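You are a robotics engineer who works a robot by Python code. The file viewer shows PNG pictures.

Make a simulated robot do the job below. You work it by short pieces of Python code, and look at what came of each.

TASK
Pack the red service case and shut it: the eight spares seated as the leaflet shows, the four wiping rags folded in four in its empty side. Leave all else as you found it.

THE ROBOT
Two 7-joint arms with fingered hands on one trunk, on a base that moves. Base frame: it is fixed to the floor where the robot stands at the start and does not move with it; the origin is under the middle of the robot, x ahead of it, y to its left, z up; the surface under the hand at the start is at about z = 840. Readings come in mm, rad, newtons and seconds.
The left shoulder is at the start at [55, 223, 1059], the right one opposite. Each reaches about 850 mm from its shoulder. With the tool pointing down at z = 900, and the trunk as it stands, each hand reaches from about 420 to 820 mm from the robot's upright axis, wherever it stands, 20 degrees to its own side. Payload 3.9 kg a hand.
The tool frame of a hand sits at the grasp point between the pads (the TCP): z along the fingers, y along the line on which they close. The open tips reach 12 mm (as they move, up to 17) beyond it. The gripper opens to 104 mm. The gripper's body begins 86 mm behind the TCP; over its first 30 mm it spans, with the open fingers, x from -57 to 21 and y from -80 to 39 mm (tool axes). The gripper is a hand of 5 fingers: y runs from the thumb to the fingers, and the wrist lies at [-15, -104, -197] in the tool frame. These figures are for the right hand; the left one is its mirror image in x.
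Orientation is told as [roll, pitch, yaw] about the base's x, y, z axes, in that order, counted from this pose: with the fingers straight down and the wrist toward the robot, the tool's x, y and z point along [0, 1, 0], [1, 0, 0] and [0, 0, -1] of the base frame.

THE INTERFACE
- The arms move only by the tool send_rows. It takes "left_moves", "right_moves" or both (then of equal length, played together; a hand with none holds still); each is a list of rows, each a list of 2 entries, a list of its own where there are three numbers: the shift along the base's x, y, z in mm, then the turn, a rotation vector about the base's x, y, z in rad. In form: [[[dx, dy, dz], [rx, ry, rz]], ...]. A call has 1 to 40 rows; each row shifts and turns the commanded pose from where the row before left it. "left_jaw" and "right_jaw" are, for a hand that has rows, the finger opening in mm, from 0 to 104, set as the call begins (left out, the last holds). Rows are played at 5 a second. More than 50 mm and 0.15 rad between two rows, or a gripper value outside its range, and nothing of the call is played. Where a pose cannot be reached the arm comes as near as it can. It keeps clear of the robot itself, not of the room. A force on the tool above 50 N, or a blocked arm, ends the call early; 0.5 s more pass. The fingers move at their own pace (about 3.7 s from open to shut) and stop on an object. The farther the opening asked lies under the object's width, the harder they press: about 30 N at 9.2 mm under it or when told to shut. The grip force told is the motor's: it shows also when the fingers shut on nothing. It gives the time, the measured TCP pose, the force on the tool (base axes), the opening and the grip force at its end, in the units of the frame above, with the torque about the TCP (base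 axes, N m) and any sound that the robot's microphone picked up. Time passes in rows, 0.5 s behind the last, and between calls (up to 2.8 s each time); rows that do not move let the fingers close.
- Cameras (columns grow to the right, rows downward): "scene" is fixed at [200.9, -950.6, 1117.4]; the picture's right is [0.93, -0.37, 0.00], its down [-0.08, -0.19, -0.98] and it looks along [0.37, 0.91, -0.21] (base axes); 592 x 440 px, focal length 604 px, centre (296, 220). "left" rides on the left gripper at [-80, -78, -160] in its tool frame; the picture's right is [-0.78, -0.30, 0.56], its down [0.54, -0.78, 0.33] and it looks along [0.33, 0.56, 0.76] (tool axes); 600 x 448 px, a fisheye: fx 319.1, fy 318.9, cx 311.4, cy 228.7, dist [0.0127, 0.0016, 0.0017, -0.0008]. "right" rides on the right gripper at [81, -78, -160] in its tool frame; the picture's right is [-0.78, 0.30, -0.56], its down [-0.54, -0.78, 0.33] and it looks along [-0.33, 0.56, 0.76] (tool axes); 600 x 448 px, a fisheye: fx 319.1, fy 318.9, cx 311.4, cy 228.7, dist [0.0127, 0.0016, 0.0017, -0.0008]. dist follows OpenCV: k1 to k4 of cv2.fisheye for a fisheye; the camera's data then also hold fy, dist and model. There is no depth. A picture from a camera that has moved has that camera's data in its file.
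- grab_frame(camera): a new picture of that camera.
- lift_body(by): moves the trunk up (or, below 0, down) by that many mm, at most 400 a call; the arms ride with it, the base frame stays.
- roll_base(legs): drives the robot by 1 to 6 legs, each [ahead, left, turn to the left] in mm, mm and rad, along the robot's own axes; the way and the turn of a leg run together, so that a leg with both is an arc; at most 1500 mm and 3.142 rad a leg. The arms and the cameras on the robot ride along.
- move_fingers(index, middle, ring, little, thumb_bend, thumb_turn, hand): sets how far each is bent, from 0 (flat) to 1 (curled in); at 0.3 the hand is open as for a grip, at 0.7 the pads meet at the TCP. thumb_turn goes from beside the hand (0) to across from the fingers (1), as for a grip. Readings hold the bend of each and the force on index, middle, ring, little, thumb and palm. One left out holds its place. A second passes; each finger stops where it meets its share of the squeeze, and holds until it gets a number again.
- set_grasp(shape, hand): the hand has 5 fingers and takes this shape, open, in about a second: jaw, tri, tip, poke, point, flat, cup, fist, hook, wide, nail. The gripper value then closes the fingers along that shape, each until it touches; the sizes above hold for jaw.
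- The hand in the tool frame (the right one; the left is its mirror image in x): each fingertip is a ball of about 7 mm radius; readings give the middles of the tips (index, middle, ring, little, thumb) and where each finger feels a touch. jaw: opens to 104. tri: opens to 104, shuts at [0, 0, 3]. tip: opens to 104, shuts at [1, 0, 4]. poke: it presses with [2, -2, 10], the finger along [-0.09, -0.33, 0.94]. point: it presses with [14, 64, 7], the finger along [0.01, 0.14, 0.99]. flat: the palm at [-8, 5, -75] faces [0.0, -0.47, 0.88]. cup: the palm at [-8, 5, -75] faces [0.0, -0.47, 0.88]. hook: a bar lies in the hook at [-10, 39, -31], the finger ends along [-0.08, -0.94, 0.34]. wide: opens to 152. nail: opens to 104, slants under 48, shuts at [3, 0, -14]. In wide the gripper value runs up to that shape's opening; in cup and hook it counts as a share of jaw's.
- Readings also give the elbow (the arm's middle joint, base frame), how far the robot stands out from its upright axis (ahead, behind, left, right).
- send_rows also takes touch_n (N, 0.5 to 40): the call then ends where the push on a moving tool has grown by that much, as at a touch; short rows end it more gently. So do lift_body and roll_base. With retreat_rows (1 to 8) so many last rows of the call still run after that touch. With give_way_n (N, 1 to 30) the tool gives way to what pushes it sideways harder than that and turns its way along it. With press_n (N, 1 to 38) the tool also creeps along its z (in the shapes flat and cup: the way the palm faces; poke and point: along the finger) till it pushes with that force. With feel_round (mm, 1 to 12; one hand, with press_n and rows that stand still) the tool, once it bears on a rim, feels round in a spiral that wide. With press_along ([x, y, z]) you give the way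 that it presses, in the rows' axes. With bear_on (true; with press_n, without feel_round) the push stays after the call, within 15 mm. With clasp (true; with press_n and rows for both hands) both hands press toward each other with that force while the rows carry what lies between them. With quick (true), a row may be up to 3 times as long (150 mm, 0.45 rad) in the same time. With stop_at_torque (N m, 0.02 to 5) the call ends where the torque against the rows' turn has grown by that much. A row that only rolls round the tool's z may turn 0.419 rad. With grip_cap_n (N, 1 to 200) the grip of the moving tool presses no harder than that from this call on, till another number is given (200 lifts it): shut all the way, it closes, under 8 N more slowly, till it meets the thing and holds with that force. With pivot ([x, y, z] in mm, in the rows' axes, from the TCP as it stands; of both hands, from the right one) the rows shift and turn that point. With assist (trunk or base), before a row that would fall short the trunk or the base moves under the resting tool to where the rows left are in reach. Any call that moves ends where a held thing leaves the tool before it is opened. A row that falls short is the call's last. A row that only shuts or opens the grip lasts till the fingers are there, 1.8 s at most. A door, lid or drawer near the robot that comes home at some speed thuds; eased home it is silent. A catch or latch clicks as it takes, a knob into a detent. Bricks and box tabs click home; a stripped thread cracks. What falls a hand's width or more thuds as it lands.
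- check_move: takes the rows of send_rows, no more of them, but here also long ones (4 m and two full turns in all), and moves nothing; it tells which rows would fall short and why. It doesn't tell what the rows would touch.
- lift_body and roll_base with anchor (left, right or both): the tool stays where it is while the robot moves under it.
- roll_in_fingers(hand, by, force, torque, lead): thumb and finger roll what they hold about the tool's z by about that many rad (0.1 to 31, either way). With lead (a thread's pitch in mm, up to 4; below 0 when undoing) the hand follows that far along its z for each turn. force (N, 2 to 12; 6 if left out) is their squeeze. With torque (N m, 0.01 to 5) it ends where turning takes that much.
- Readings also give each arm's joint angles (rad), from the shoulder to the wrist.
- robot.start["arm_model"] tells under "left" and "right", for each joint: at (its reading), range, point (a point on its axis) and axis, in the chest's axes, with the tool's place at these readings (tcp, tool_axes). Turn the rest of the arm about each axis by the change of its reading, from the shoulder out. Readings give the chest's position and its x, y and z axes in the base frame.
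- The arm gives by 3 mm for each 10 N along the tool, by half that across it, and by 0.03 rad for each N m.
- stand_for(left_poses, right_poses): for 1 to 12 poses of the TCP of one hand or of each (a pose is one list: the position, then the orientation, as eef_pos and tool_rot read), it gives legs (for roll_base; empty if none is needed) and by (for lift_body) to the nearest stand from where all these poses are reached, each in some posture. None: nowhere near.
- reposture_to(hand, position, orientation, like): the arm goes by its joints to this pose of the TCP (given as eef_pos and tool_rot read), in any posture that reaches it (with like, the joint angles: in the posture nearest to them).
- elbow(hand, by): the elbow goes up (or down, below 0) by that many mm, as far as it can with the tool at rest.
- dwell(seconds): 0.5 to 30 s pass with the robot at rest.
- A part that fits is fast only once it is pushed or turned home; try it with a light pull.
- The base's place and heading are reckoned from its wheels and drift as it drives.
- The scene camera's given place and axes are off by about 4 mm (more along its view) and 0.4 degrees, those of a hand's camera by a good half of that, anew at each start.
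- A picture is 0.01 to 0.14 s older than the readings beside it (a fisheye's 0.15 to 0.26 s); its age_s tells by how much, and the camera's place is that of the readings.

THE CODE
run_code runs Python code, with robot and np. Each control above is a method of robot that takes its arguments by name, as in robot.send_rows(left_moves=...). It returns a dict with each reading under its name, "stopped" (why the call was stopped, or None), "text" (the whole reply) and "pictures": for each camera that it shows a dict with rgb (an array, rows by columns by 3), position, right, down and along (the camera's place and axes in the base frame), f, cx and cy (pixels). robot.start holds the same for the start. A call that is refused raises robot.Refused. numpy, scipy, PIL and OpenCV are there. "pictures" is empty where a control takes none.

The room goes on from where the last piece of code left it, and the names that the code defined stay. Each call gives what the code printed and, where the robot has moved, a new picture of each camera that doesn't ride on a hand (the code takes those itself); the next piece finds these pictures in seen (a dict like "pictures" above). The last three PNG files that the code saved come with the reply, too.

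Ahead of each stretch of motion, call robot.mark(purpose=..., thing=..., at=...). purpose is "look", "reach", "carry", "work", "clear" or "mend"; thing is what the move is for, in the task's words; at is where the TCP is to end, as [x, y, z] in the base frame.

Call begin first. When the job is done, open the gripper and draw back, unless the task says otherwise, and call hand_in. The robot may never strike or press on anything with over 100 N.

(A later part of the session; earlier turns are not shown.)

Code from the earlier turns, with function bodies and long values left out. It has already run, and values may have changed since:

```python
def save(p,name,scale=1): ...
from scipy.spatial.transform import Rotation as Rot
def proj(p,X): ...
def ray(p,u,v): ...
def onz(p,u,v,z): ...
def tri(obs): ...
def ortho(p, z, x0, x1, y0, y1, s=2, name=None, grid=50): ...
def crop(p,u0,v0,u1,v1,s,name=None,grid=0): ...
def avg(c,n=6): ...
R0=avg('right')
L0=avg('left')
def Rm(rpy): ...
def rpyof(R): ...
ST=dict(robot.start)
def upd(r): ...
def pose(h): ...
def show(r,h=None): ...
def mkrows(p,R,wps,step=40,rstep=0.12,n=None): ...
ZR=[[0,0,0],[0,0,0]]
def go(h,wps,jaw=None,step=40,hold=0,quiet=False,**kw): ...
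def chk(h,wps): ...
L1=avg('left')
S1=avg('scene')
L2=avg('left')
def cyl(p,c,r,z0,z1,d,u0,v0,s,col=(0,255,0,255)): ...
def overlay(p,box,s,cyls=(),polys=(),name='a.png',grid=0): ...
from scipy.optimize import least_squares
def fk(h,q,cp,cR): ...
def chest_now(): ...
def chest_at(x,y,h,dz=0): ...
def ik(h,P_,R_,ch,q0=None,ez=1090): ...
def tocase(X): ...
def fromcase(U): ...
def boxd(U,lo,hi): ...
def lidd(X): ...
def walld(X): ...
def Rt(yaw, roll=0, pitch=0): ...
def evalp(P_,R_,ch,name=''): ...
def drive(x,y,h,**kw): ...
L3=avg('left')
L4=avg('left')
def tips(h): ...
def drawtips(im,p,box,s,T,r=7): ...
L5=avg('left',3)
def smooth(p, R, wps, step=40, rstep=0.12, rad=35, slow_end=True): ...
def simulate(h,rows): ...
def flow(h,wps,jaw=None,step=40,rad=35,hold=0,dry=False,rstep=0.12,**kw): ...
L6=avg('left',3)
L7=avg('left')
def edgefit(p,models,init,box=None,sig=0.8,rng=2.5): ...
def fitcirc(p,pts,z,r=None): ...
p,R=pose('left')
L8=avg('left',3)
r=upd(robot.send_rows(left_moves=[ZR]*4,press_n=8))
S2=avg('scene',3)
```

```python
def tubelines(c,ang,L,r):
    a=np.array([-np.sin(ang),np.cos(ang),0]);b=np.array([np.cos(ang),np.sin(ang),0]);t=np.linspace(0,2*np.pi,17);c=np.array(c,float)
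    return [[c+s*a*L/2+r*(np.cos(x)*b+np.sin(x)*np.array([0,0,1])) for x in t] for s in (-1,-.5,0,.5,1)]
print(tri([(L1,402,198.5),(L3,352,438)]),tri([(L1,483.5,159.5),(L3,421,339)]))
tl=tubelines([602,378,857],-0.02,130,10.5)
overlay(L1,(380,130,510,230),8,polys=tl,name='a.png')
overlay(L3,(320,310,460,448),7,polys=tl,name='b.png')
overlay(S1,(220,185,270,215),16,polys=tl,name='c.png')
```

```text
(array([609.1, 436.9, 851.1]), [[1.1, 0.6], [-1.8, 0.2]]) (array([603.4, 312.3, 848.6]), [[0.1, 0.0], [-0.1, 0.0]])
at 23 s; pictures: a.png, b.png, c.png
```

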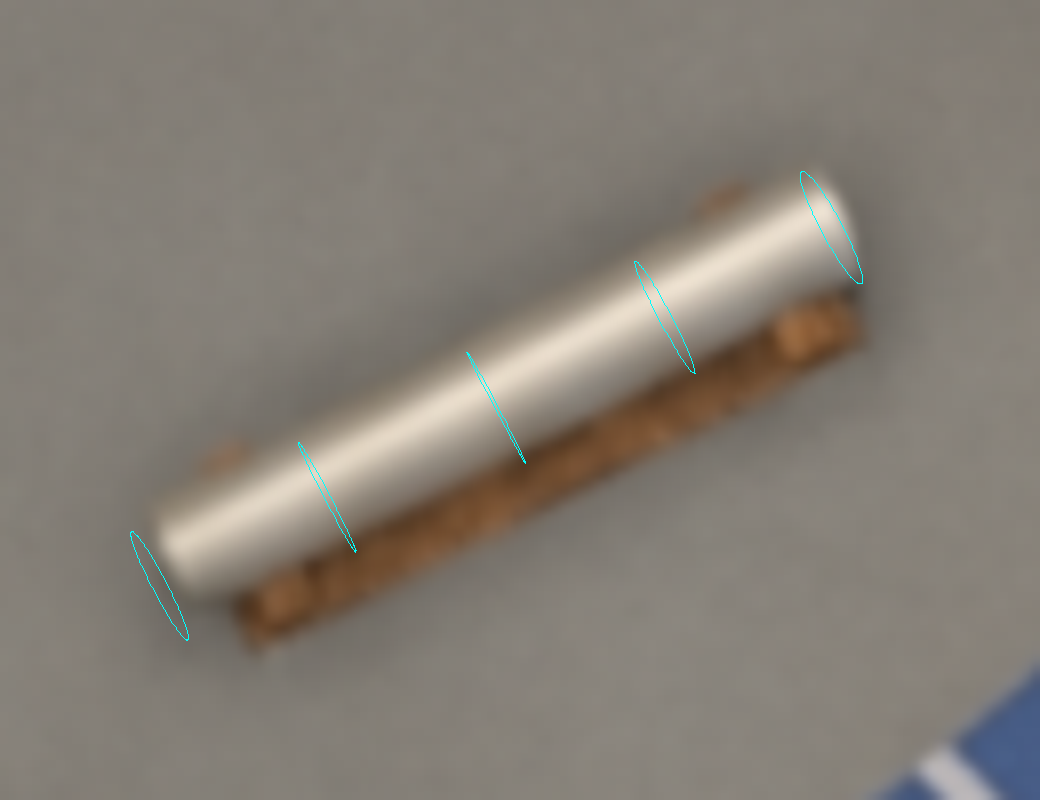

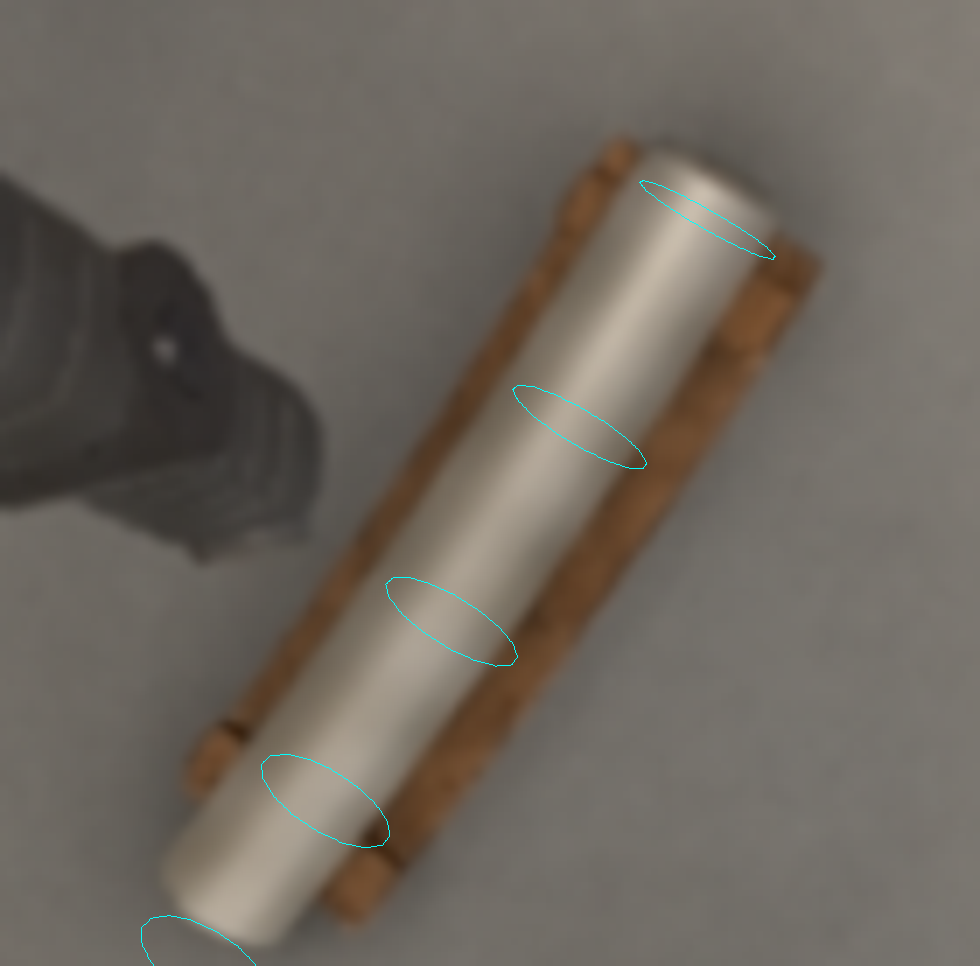

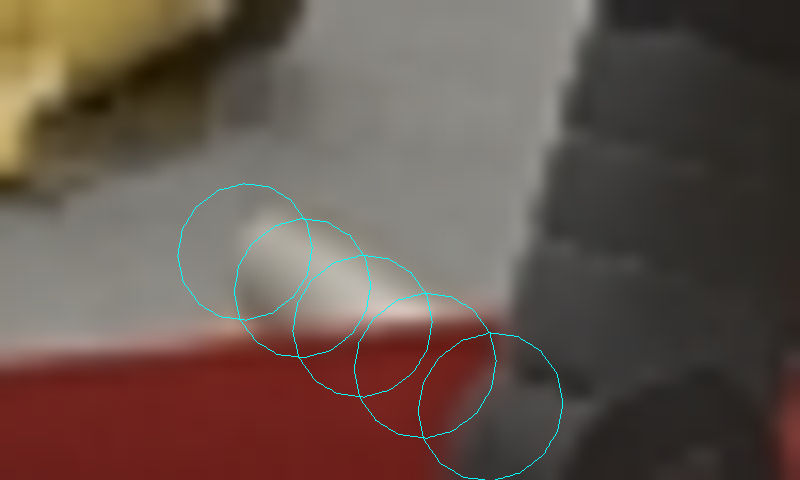

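```python
def safe(h,wps,jaw=None,step=40,rad=35,hold=0,rstep=0.12,minlid=75,**kw):
    p,R=pose(h);rows=smooth(p,R,wps,step,rstep,rad)
    t=robot.check_move(**{h+'_moves':rows})['text'].split('\n')[0]
    if 'every row is in reach' not in t: print('NOT RUN',t);raise RuntimeError('reach')
    a={h+'_moves':rows+[ZR]*hold}
    if jaw is not None:a[h+'_jaw']=jaw
    r=upd(robot.send_rows(**a,**kw));show(r,h);return r
def jaw(h,w,n=1,**kw):
    r=upd(robot.send_rows(**{h+'_moves':[ZR]*n,h+'_jaw':w},**kw));show(r,h);print(r[h+'_fingertips']);return r
robot.mark(purpose='clear',thing='red-capped spare',at=[464,-150,945])
jaw('left',42)
p,R=pose('left')
robot.mark(purpose='reach',thing='metal tube spare',at=[602,374,858])
r=safe('left',[(p+[0,0,45],None),([485,-60,970],None),([500,90,985],None),([540,200,965],None),([602,374,915],Rt(-0.02)),([602,374,890],None)],jaw=46,rad=25)
L9=avg('left');save(L9,'a.png',2)
overlay(L9,(260,200,460,400),5,polys=tubelines([603,374,855],-0.02,130,10.5),name='b.png',grid=10)
```

```text
t 25.6 stopped: None
left pos [ 464.1 -150.   902.1] rot [-0.005 -0.002 -0.403] F [0.0, -0.1, 0.3] w 42.2 gf 0.1 ff [0.0, 0.1, 0.0, 0.1, 0.1, 0.1]
   q [1.813, 0.187, -1.496, 2.154, 1.045, -1.676, 1.674] elb [514.0, 177.0, 1089.0]
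  >> left joints allow a turn about the tool's z of: [4.189, -1.571]
[[-9.0, 27.7, 4.1], [8.8, 27.8, 4.4], [24.7, -6.8, -56.5], [35.4, -7.6, -62.0], [0.2, -29.4, 3.3]]
t 29.9 stopped: None
left pos [601.5 374.9 887.1] rot [ 0.002  0.002 -0.023] F [-0.3, -0.3, 0.0] w 45.5 gf 0.1 ff [0.1, 0.1, 0.0, 0.1, 0.1, 0.0]
   q [1.552, 1.682, -1.323, 1.998, 1.316, -1.054, 0.517] elb [219.0, 510.0, 1067.0]
  >> left joints allow a turn about the tool's z of: [3.142, -2.618]
at 30 s; pictures: scene, a.png, b.png
```

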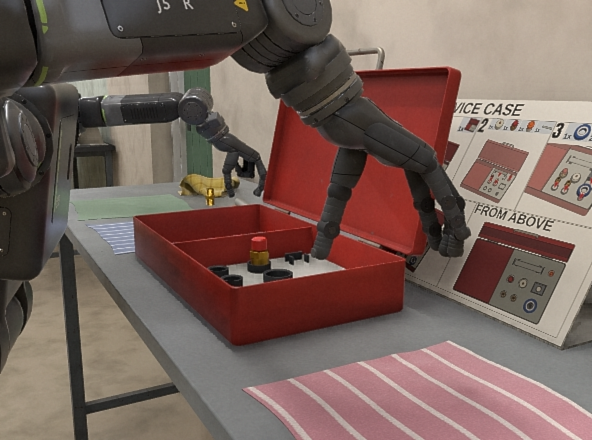

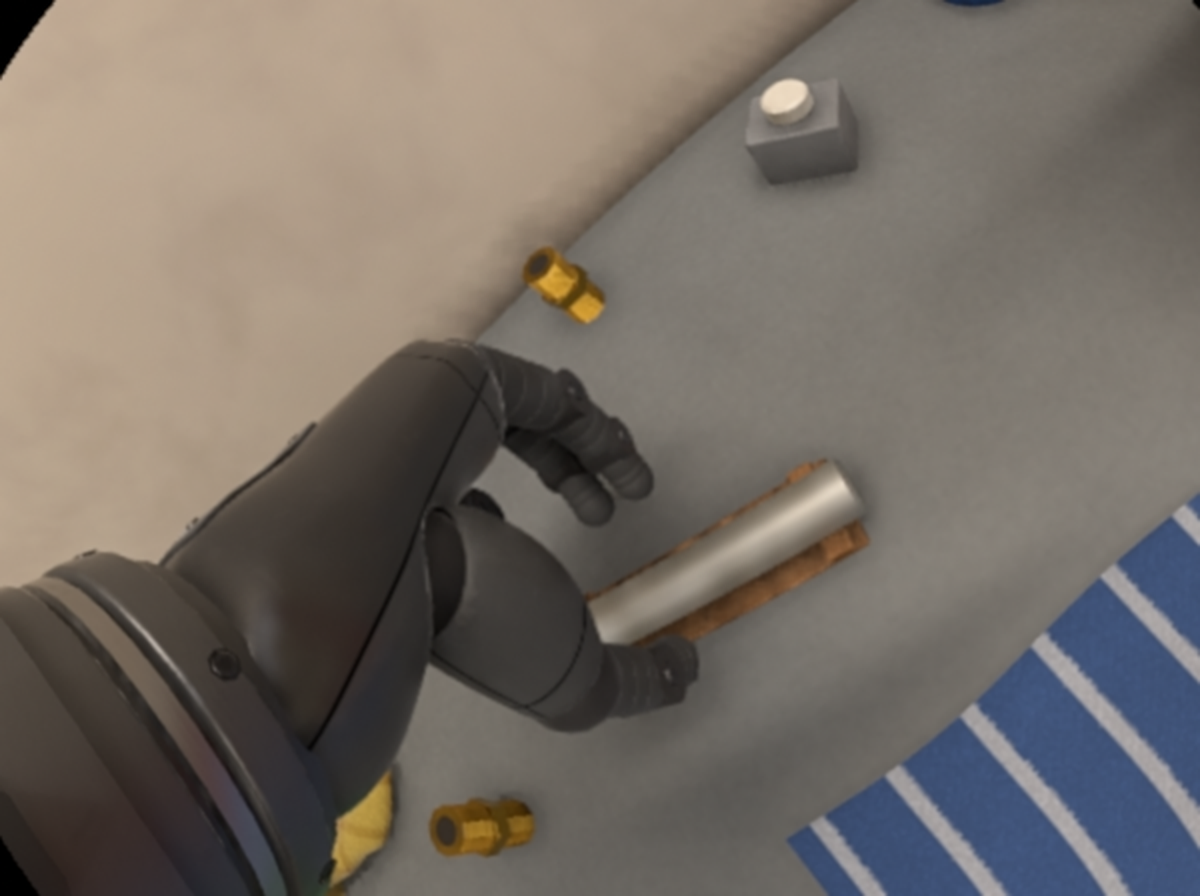

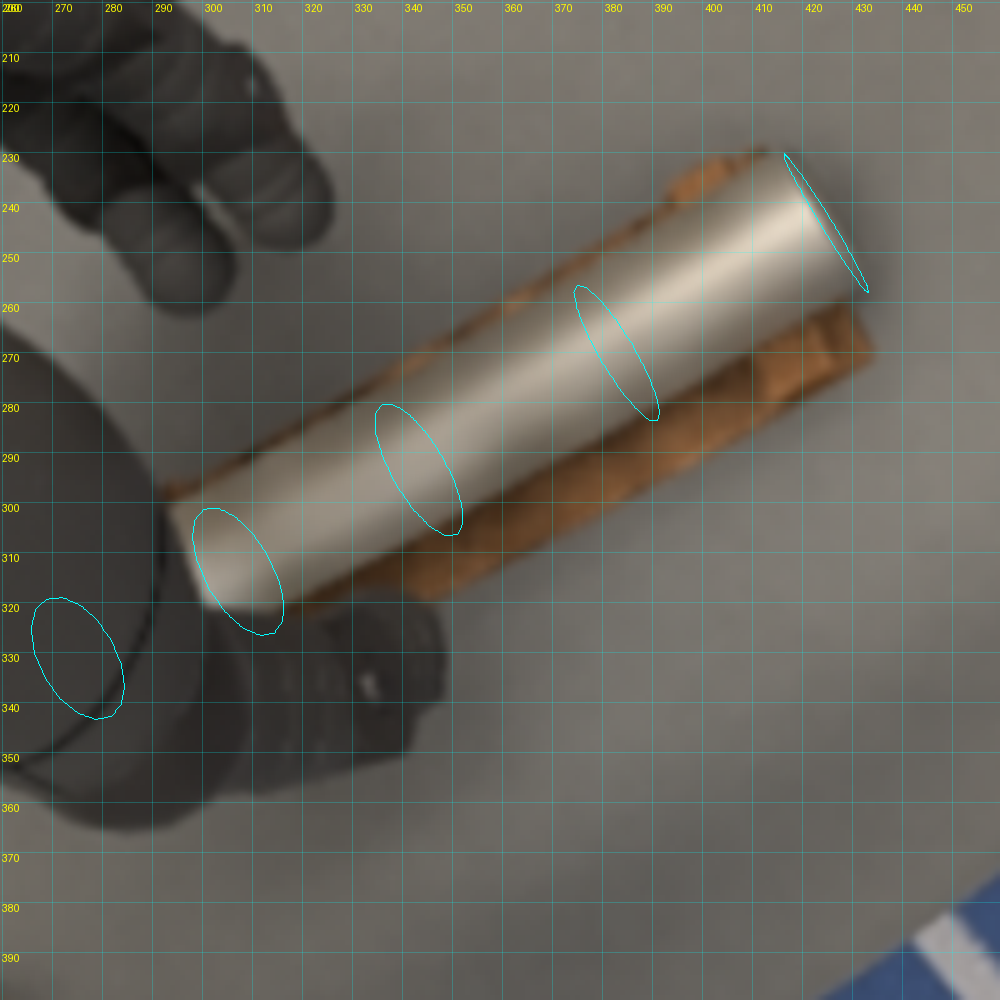

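```python
def corr(p):
    if p.get('corr') or p.get('model')!='fisheye': return p
    q=dict(p);q['cx']=p['cx']-0.5;q['cy']=p['cy']-1.3;q['position']=p['position']+0.3*p['right']+1.4*p['down'];q['corr']=True;return q
CT={}
for h,p in (('left',L0),('right',R0)):
    t=np.array(robot.start[h+'_eef_pos']);R=Rm(robot.start[h+'_tool_rot'])
    CT[h]=(R.T@(p['position']-t),R.T@np.array([p['right'],p['down'],p['along']]).T)
def look(h,n=5):
    p=avg(h,n);C=np.array([p['right'],p['down'],p['along']]).T
    R=Rot.from_matrix(C@CT[h][1].T).as_matrix();t=p['position']-R@CT[h][0]
    ST[h+'_eef_pos']=t.round(2).tolist();ST[h+'_tool_rot']=rpyof(R).round(4).tolist()
    p['tcp']=t;p['R']=R
    return corr(p) if h=='left' else p
L0,L1,L2,L3,L4,L5,L6,L7,L8=[corr(x) for x in (L0,L1,L2,L3,L4,L5,L6,L7,L8)]
L9=look('left');print(L9['tcp'],rpyof(L9['R']))
def raydist(p,u,v,c,a):
    d=ray(p,u,v);n=np.cross(d,a);n/=np.linalg.norm(n);return abs(n@(c-p['position']))
e9=[(297,299.5),(340,276),(380,251),(410,231),(316,319.5),(360,296),(400,274),(428,259)]
e3=[(345,430),(370,394),(393,359),(409,335),(362,442),(385,409),(408,373),(428,343)]
e1=[(402,190),(440,172),(478,152),(410,204),(445,186),(483,166)]
def f(x):
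    c=np.array([x[0],374,x[1]]);a=np.array([-np.sin(x[2]),np.cos(x[2]),0])
    return [raydist(L9,u,v,c,a)-x[3] for u,v in e9]+[raydist(L3,u,v,c,a)-x[3] for u,v in e3]+[0.5*(raydist(L1,u,v,c,a)-x[3]) for u,v in e1]
s=least_squares(f,[603,855,-0.02,10.5]);print(s.x,np.round(s.fun,1))
for z in (853,855,857): print(z,onz(L9,423.5,244,z),onz(L3,421,337.5,z),onz(L3,352.5,441,z))
```

```text
[601.55487632 375.04435152 887.08611624] [ 0.00291955  0.00184768 -0.02086842]
[ 6.05323232e+02  8.49021625e+02 -2.58089188e-02  1.02651788e+01] [ 0.6 -0.4 -0.   0.7 -0.9 -0.7 -0.1  1.  -0.3  0.3  0.3 -0.7  1.4  0.1
 -1.1 -0.1  0.6 -0.7 -0.8  0.2  0.3  0.4]
853 [600.76852285 310.51261823 853.        ] [601.06542774 312.38775954 853.        ] [602.78032965 438.39659458 853.        ]
855 [599.94142171 310.36740007 855.        ] [600.56578496 312.16578867 855.        ] [602.26911418 437.32427654 855.        ]
857 [599.11432057 310.22218192 857.        ] [600.06614218 311.9438178  857.        ] [601.7578987  436.25195851 857.        ]
at 30 s; pictures: none, as the robot has not moved
```

```python
r=go('left',[([602.3,374.8,857],Rt(-0.022))],step=12,touch_n=4)
jaw('left',8,grip_cap_n=22)
L10=look('left',3);crop(L10,260,200,460,400,5,'a.png',10)
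robot.mark(purpose='carry',thing='metal tube spare',at=[535,-188,877])
p,R=pose('left');print(p)
r=go('left',[(p+[0,0,30],None)],step=15)
L11=look('left',3);crop(L11,260,200,460,400,5,'b.png',10)
```

```text
t 31.6 stopped: None
left pos [602.3 374.6 857.1] rot [ 0.002  0.002 -0.023] F [-0.2, 0.2, -0.2] w 45.5 gf 0.0 ff [0.1, 0.1, 0.1, 0.0, 0.0, 0.0]
   q [1.497, 1.682, -1.372, 2.0, 1.258, -0.962, 0.552] elb [220.0, 510.0, 1067.0]
  >> left joints allow a turn about the tool's z of: [3.316, -2.618]
t 32.9 stopped: None
left pos [602.2 374.7 856.9] rot [ 0.002  0.002 -0.023] F [0.0, -0.1, -0.1] w 16.5 gf 22.3 ff [10.8, 9.2, 0.1, 0.0, 19.9, 0.0]
   q [1.497, 1.682, -1.372, 2.0, 1.258, -0.962, 0.552] elb [219.0, 510.0, 1067.0]
  >> left joints allow a turn about the tool's z of: [3.316, -2.618]
[[-9.1, 15.4, 3.8], [9.6, 15.2, 2.3], [24.9, -7.4, -61.0], [35.6, -8.4, -66.7], [-0.1, -14.9, 1.7]]
[602.24 374.65 856.83]
t 33.9 stopped: None
left pos [602.  374.2 886.8] rot [ 0.002  0.002 -0.023] F [-0.3, -0.1, -0.9] w 15.5 gf 22.4 ff [10.4, 9.7, 0.0, 0.1, 19.9, 0.0]
   q [1.531, 1.681, -1.304, 1.998, 1.314, -1.051, 0.52] elb [220.0, 509.0, 1067.0]
  >> left joints allow a turn about the tool's z of: [3.142, -2.618]
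at 34 s; pictures: scene, a.png, b.png
```

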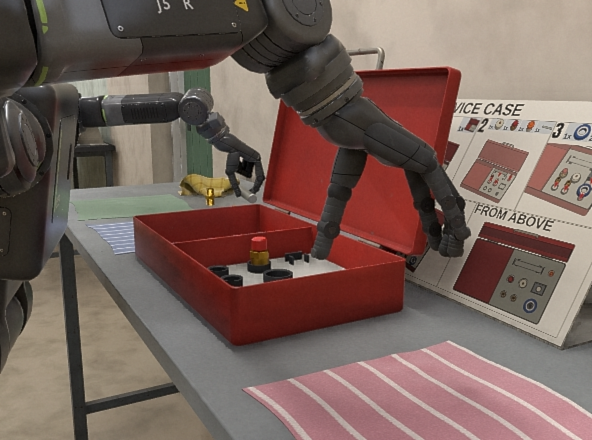

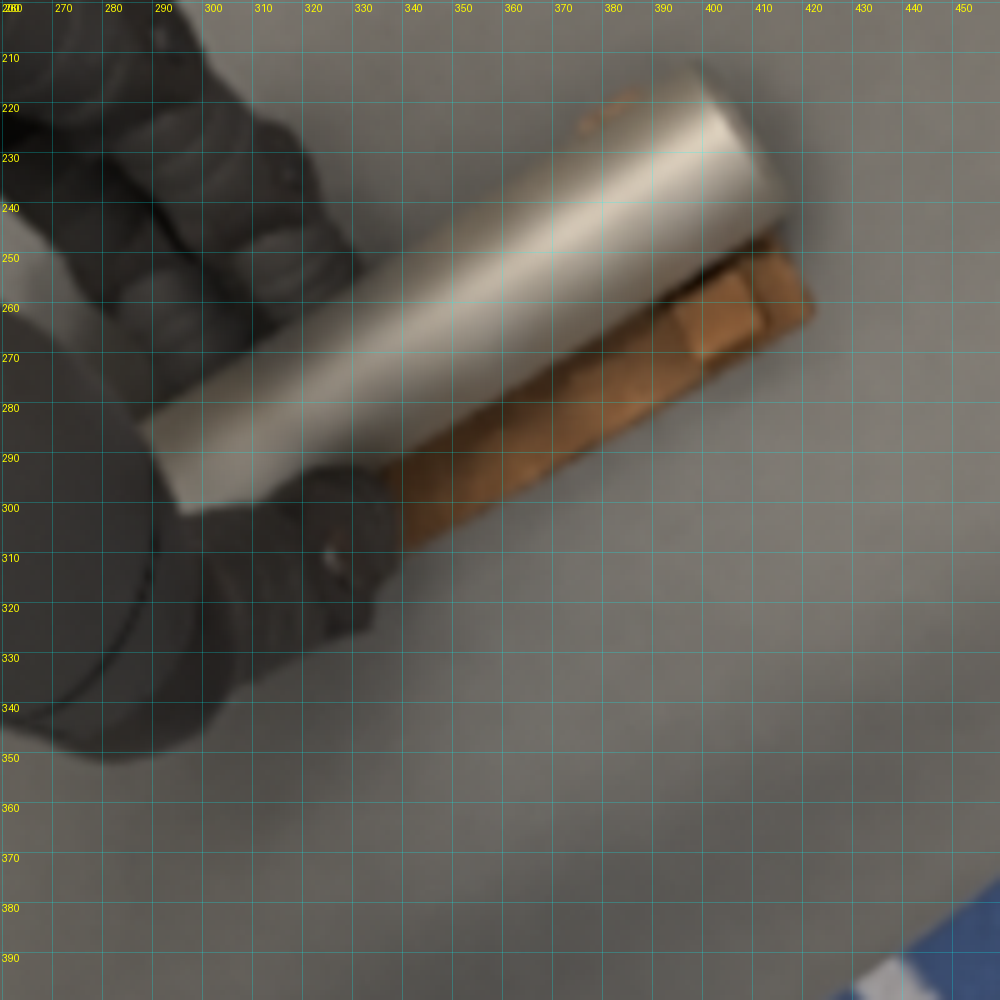

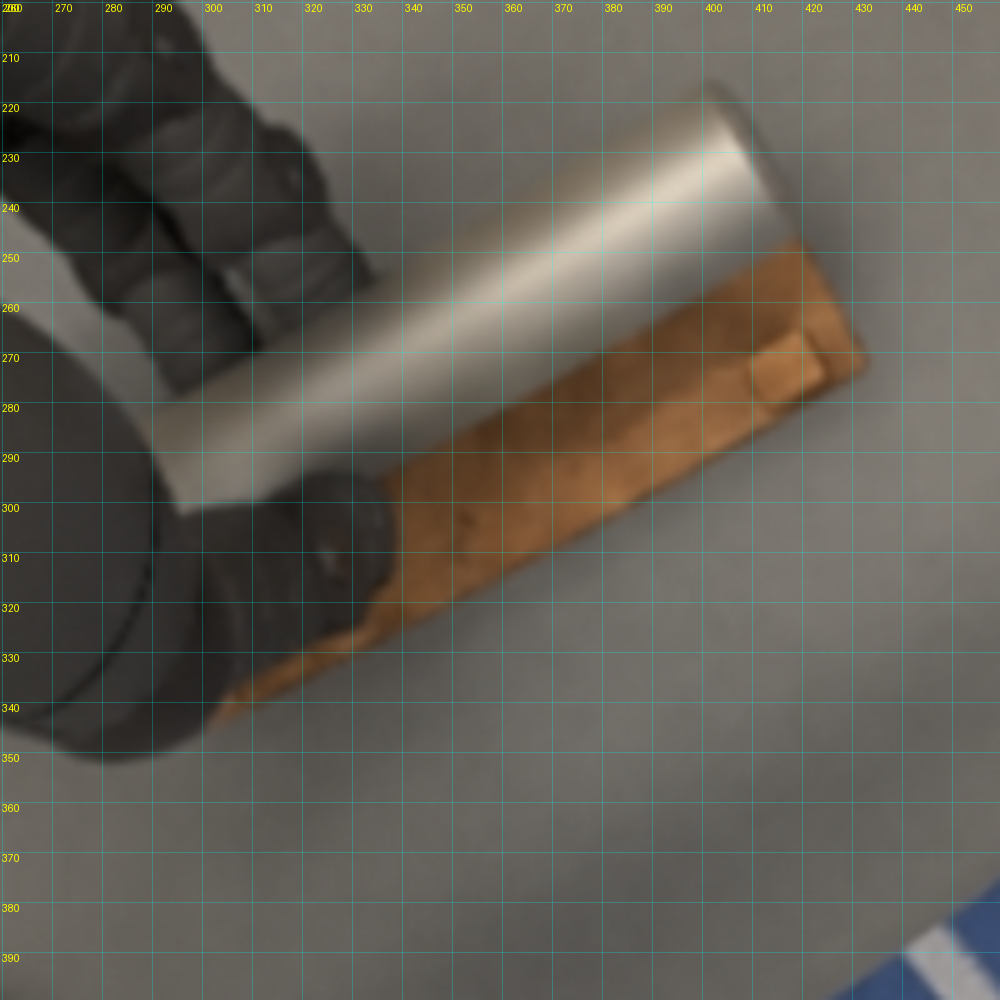

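```python
wp=[([585,340,945],None),([535,190,975],Rt(-0.4)),([500,80,990],Rt(-0.4)),([500,-60,965],Rt(-0.15,0,-0.1)),([530,-187,935],Rt(0.121,0,-0.27)),([534,-188,905],None)]
flow('left',wp,dry=True,rad=25)
r=safe('left',wp,rad=25,step=35)
L12=look('left');save(L12,'a.png',2)
crop(L12,280,180,460,360,6,'b.png',10)
S2=avg('scene',3);crop(S2,230,180,390,310,6,'c.png',10)
```

```text
sim: min arm-lid 98 (row 14), cam 161, end elbow [ 497.   87. 1094.] [ 1.84 -0.1  -1.63  1.8   0.87 -1.96  2.03]
17 every row is in reach
t 38.8 stopped: None
left pos [ 534.5 -187.8  904.9] rot [-0.002 -0.269  0.117] F [-0.3, -0.4, -0.2] w 15.5 gf 21.9 ff [10.4, 9.5, 0.1, 0.0, 20.1, 0.1]
   q [1.96, -0.094, -1.721, 1.824, 0.988, -1.857, 2.117] elb [493.0, 87.0, 1131.0]
  >> left joints allow a turn about the tool's z of: [4.189, -1.047]
at 39 s; pictures: scene, a.png, b.png, c.png
```

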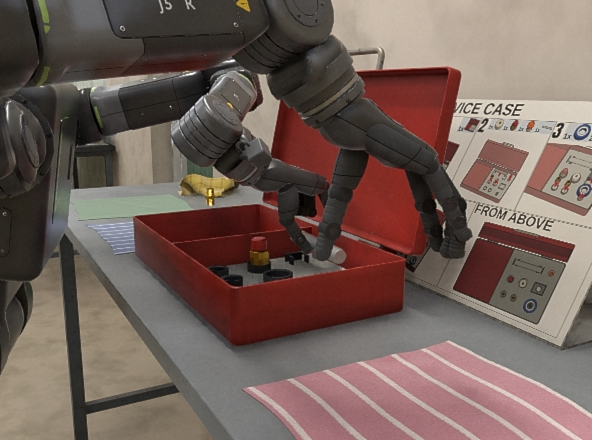

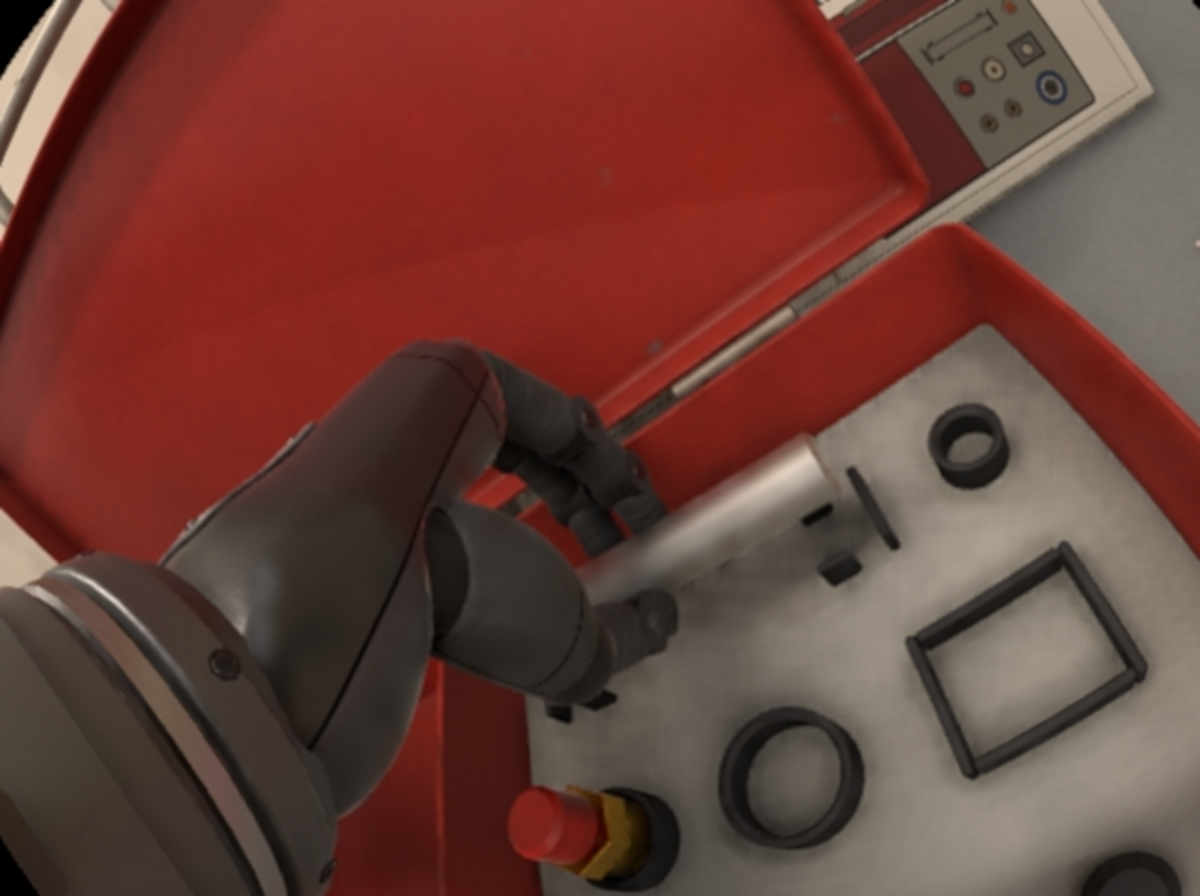

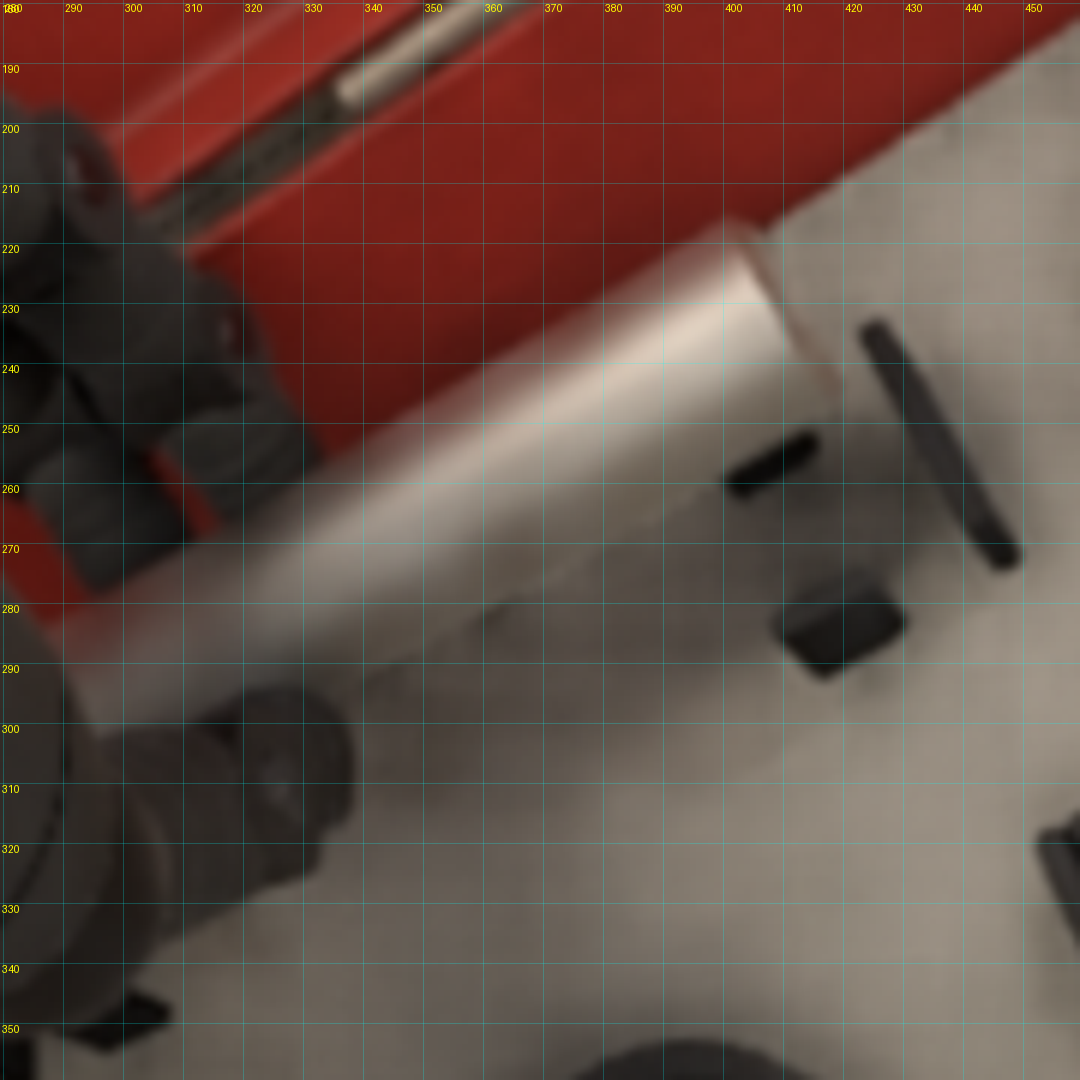

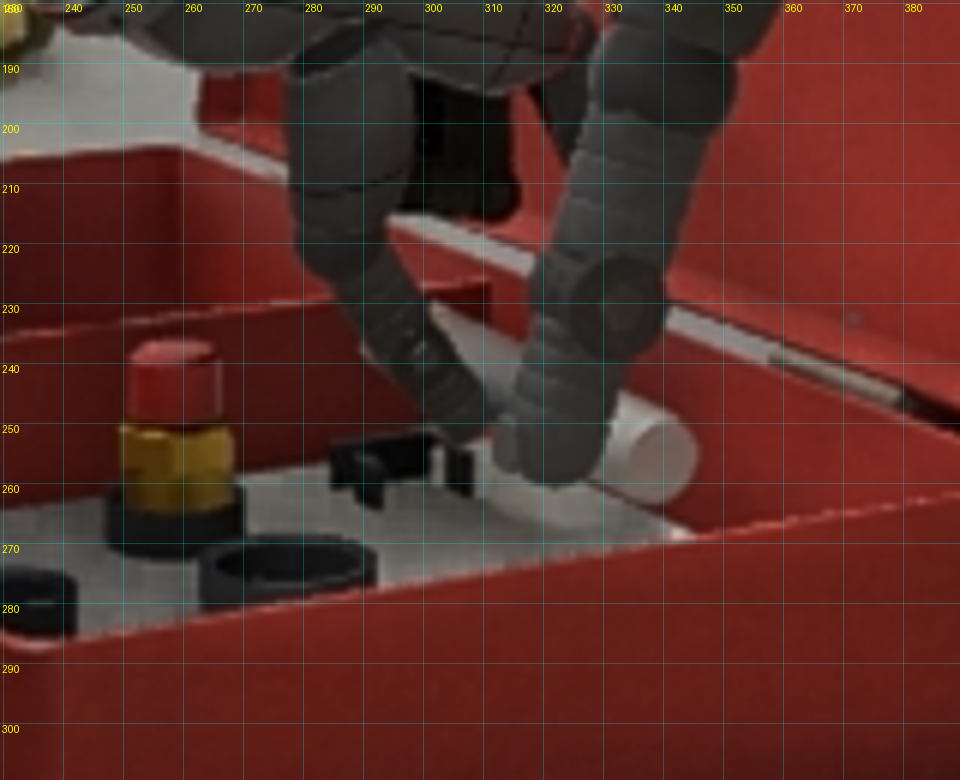

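```python
crop(L7,330,90,500,200,7,'a.png',10)
crop(L12,260,190,590,448,3.6,'b.png',10)
# scene offset from red spare top
print('red top',tri([(L12,268,412),(S2,258.5,238)]),onz(L12,268,412,906))
print('tube end',tri([(L12,411.5,232),(S2,339.3,256)]))
for z in (898,900,902,904): print(z,onz(L12,411.5,232,z),proj(S2,onz(L12,411.5,232,z)))
print('end wall top',onz(L12,425,234,875),onz(L12,443,267,875))
```

```text
red top (array([ 462.2, -156.6,  912.5]), [[0.8, -2.7], [-1.1, -0.1]]) [ 462.52714784 -149.47139122  906.        ]
tube end (array([ 543.5, -252.2,  901.1]), [[-0.8, -2.8], [-0.9, 0.7]])
898 [ 544.02186367 -251.42033753  898.        ] [338.42822512 258.77386464]
900 [ 542.33363813 -251.84124895  900.        ] [337.44471913 257.53340355]
902 [ 540.64541258 -252.26216037  902.        ] [336.4577367  256.28855778]
904 [ 538.95718704 -252.68307179  904.        ] [335.4672594  255.03930403]
end wall top [ 556.62921669 -254.68598066  875.        ] [ 527.99155474 -258.04282072  875.        ]
at 39 s; pictures: a.png, b.png
```

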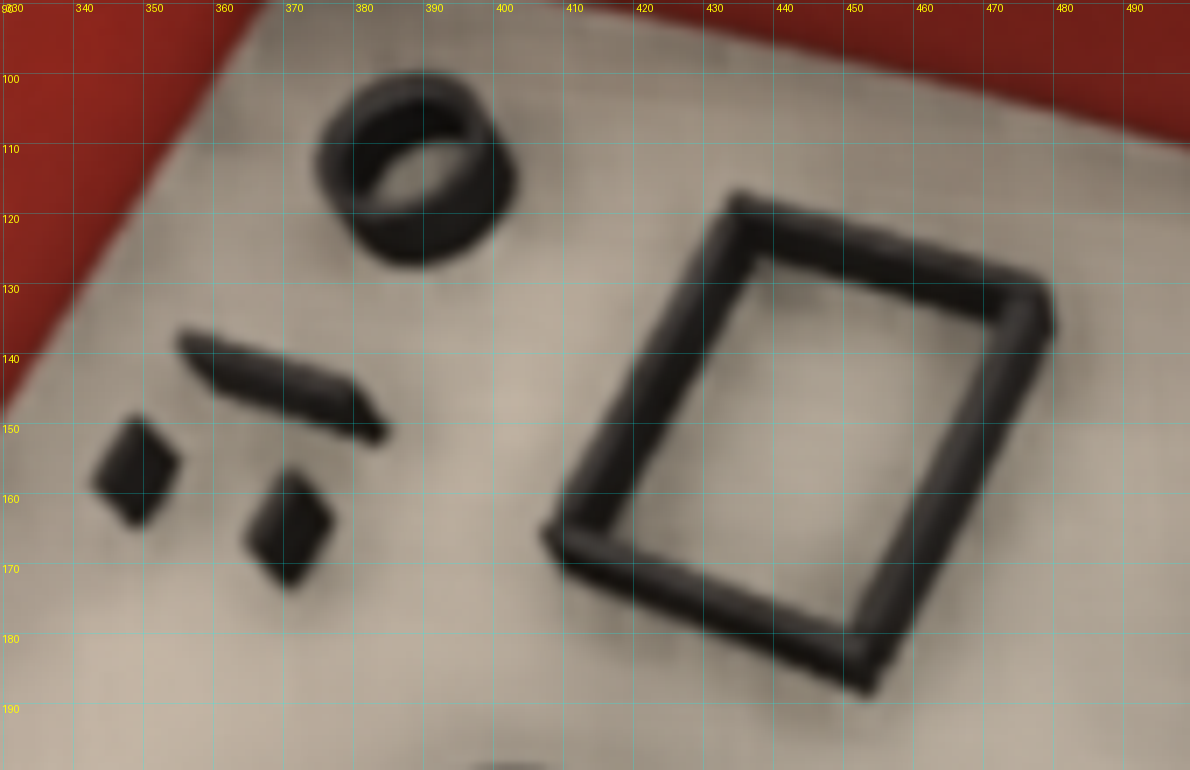

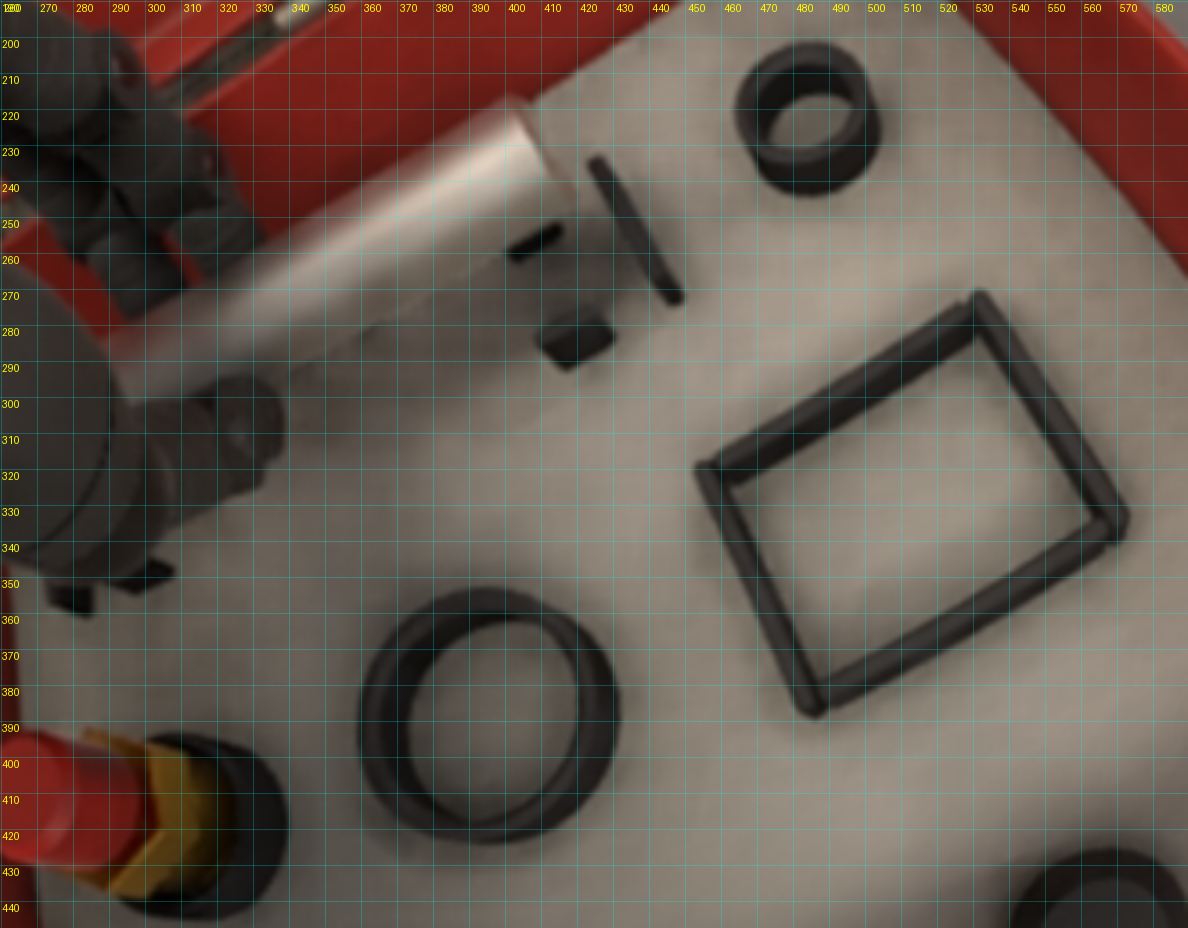

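```python
print('wall top far',tri([(L7,356,138.5),(L12,425,234)]))
print('wall bot near',tri([(L7,383.5,151),(L12,446.3,272)]))
print('near clip bl',tri([(L7,371,174),(L12,417,292.5)]),'br',tri([(L7,377.5,164),(L12,430.5,283.5)]))
print('far clip bl',tri([(L7,349,165),(L12,403,262.5)]),'br',tri([(L7,355.5,155.5),(L12,416,254.5)]))
print('orange ring top',tri([(L7,386,110),(L12,481.5,218.5)]))
print('block frame',tri([(L7,435,117.5),(L12,531.5,271.5)]),tri([(L7,407.5,165.5),(L12,454,319)]),tri([(L7,453,188),(L12,485,388)]),tri([(L7,478,131),(L12,571.5,333)]))
print('white ring top',fitcirc(L12,[(395,353),(370,366),(359,388),(372,414),(395,423),(417,408),(424,385),(413,359)],872))
print('left clip bl/br',onz(L12,297,355,862),onz(L12,308,348.5,862),'left wall',onz(L12,285,361,862))
print('scene res',proj(S2,np.array([462.5,-149.5,906])))
# tube axis fit (tube near TCP)
t,R=L12['tcp'],L12['R'];print(t)
ed=[(292,281.5),(336,256),(370,234.5),(400,216),(341,294),(365,279.5),(392,264)]
def f(x):
    c=np.array([x[0],-188,x[1]]);a=np.array([-np.sin(x[2]),np.cos(x[2]),x[3]]);a/=np.linalg.norm(a)
    e=c-a*64;uv=proj(S2,e)-[339.3-1,256+0.5]
    return [raydist(L12,u,v,c,a)-10.3 for u,v in ed]+[uv[0]*.5,uv[1]*.7,(x[1]-901.5)*.5]
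s=least_squares(f,[535,901,0.12,0]);print(s.x,np.round(s.fun,1))
```

```text
wall top far (array([ 557.4, -254.6,  873.6]), [[-0.3, -0.1], [0.3, 0.3]])
wall bot near (array([ 529.1, -257.7,  865.9]), [[-0.3, -0.1], [0.3, 0.3]])
near clip bl (array([ 527.2, -234.8,  862.2]), [[0.3, 0.1], [-0.3, -0.3]]) br (array([ 528.1, -245.4,  862.9]), [[-0.3, -0.1], [0.3, 0.3]])
far clip bl (array([ 552.6, -231.5,  863.7]), [[0.3, 0.2], [-0.3, -0.4]]) br (array([ 552.9, -242.2,  864.4]), [[0.1, 0.0], [-0.0, -0.1]])
orange ring top (array([ 546.4, -291.5,  875.9]), [[0.3, 0.1], [-0.3, -0.4]])
block frame (array([ 500.6, -303.2,  873.6]), [[-0.3, -0.0], [0.4, 0.3]]) (array([ 495.7, -254. ,  872.3]), [[-0.1, -0.0], [0.2, 0.1]]) (array([ 455.3, -258.3,  864.1]), [[0.1, 0.0], [-0.2, -0.1]]) (array([ 462. , -308.7,  870.2]), [[-0.1, 0.0], [0.2, 0.1]])
white ring top (array([ 470.4, -209.8,   19.9]), np.float64(1.2))
left clip bl/br [ 514.8404971  -135.40765194  862.        ] [ 517.19576562 -146.02114982  862.        ] left wall [ 512.9564329  -123.34581232  862.        ]
scene res [256.10370694 241.23350055]
[ 534.71929562 -187.91300488  904.99438529]
[5.35167832e+02 9.01972058e+02 1.13036983e-01 1.53584358e-02] [ 0.6  0.   0.3  0.1  0.7  0.2  0.2 -0.4  0.2  0.2]
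at 39 s; pictures: none, as the robot has not moved
```

```python
p,R=pose('left')
r=go('left',[(p+[0.2,0.2,-12],None,12),(p+[0.2,0.2,-33],None,4)],touch_n=4)
L13=look('left');crop(L13,260,180,460,380,5,'b.png',10)
S2=avg('scene',3);crop(S2,230,180,390,310,6,'c.png',10)
```

```text
t 40.9 stopped: stopped in row 8 (left hand): the force on the tool changed by as much as was asked; the commanded pose now lies on the row's line, as far along as the tool got
left pos [ 534.8 -188.   881.1] rot [ 0.    -0.269  0.117] F [-0.7, -0.9, -0.4] w 15.8 gf 22.1 ff [11.0, 9.5, 0.0, 0.0, 20.9, 0.0]
   q [1.854, -0.094, -1.716, 1.82, 0.887, -1.897, 2.101] elb [498.0, 86.0, 1098.0]
  >> left joints allow a turn about the tool's z of: [4.363, -1.047]
  >> stopped in row 8 (left hand): the force on the tool changed by as much as was asked; the commanded pose now lies on the row's line, as far along as the tool got
at 41 s; pictures: scene, b.png, c.png
```

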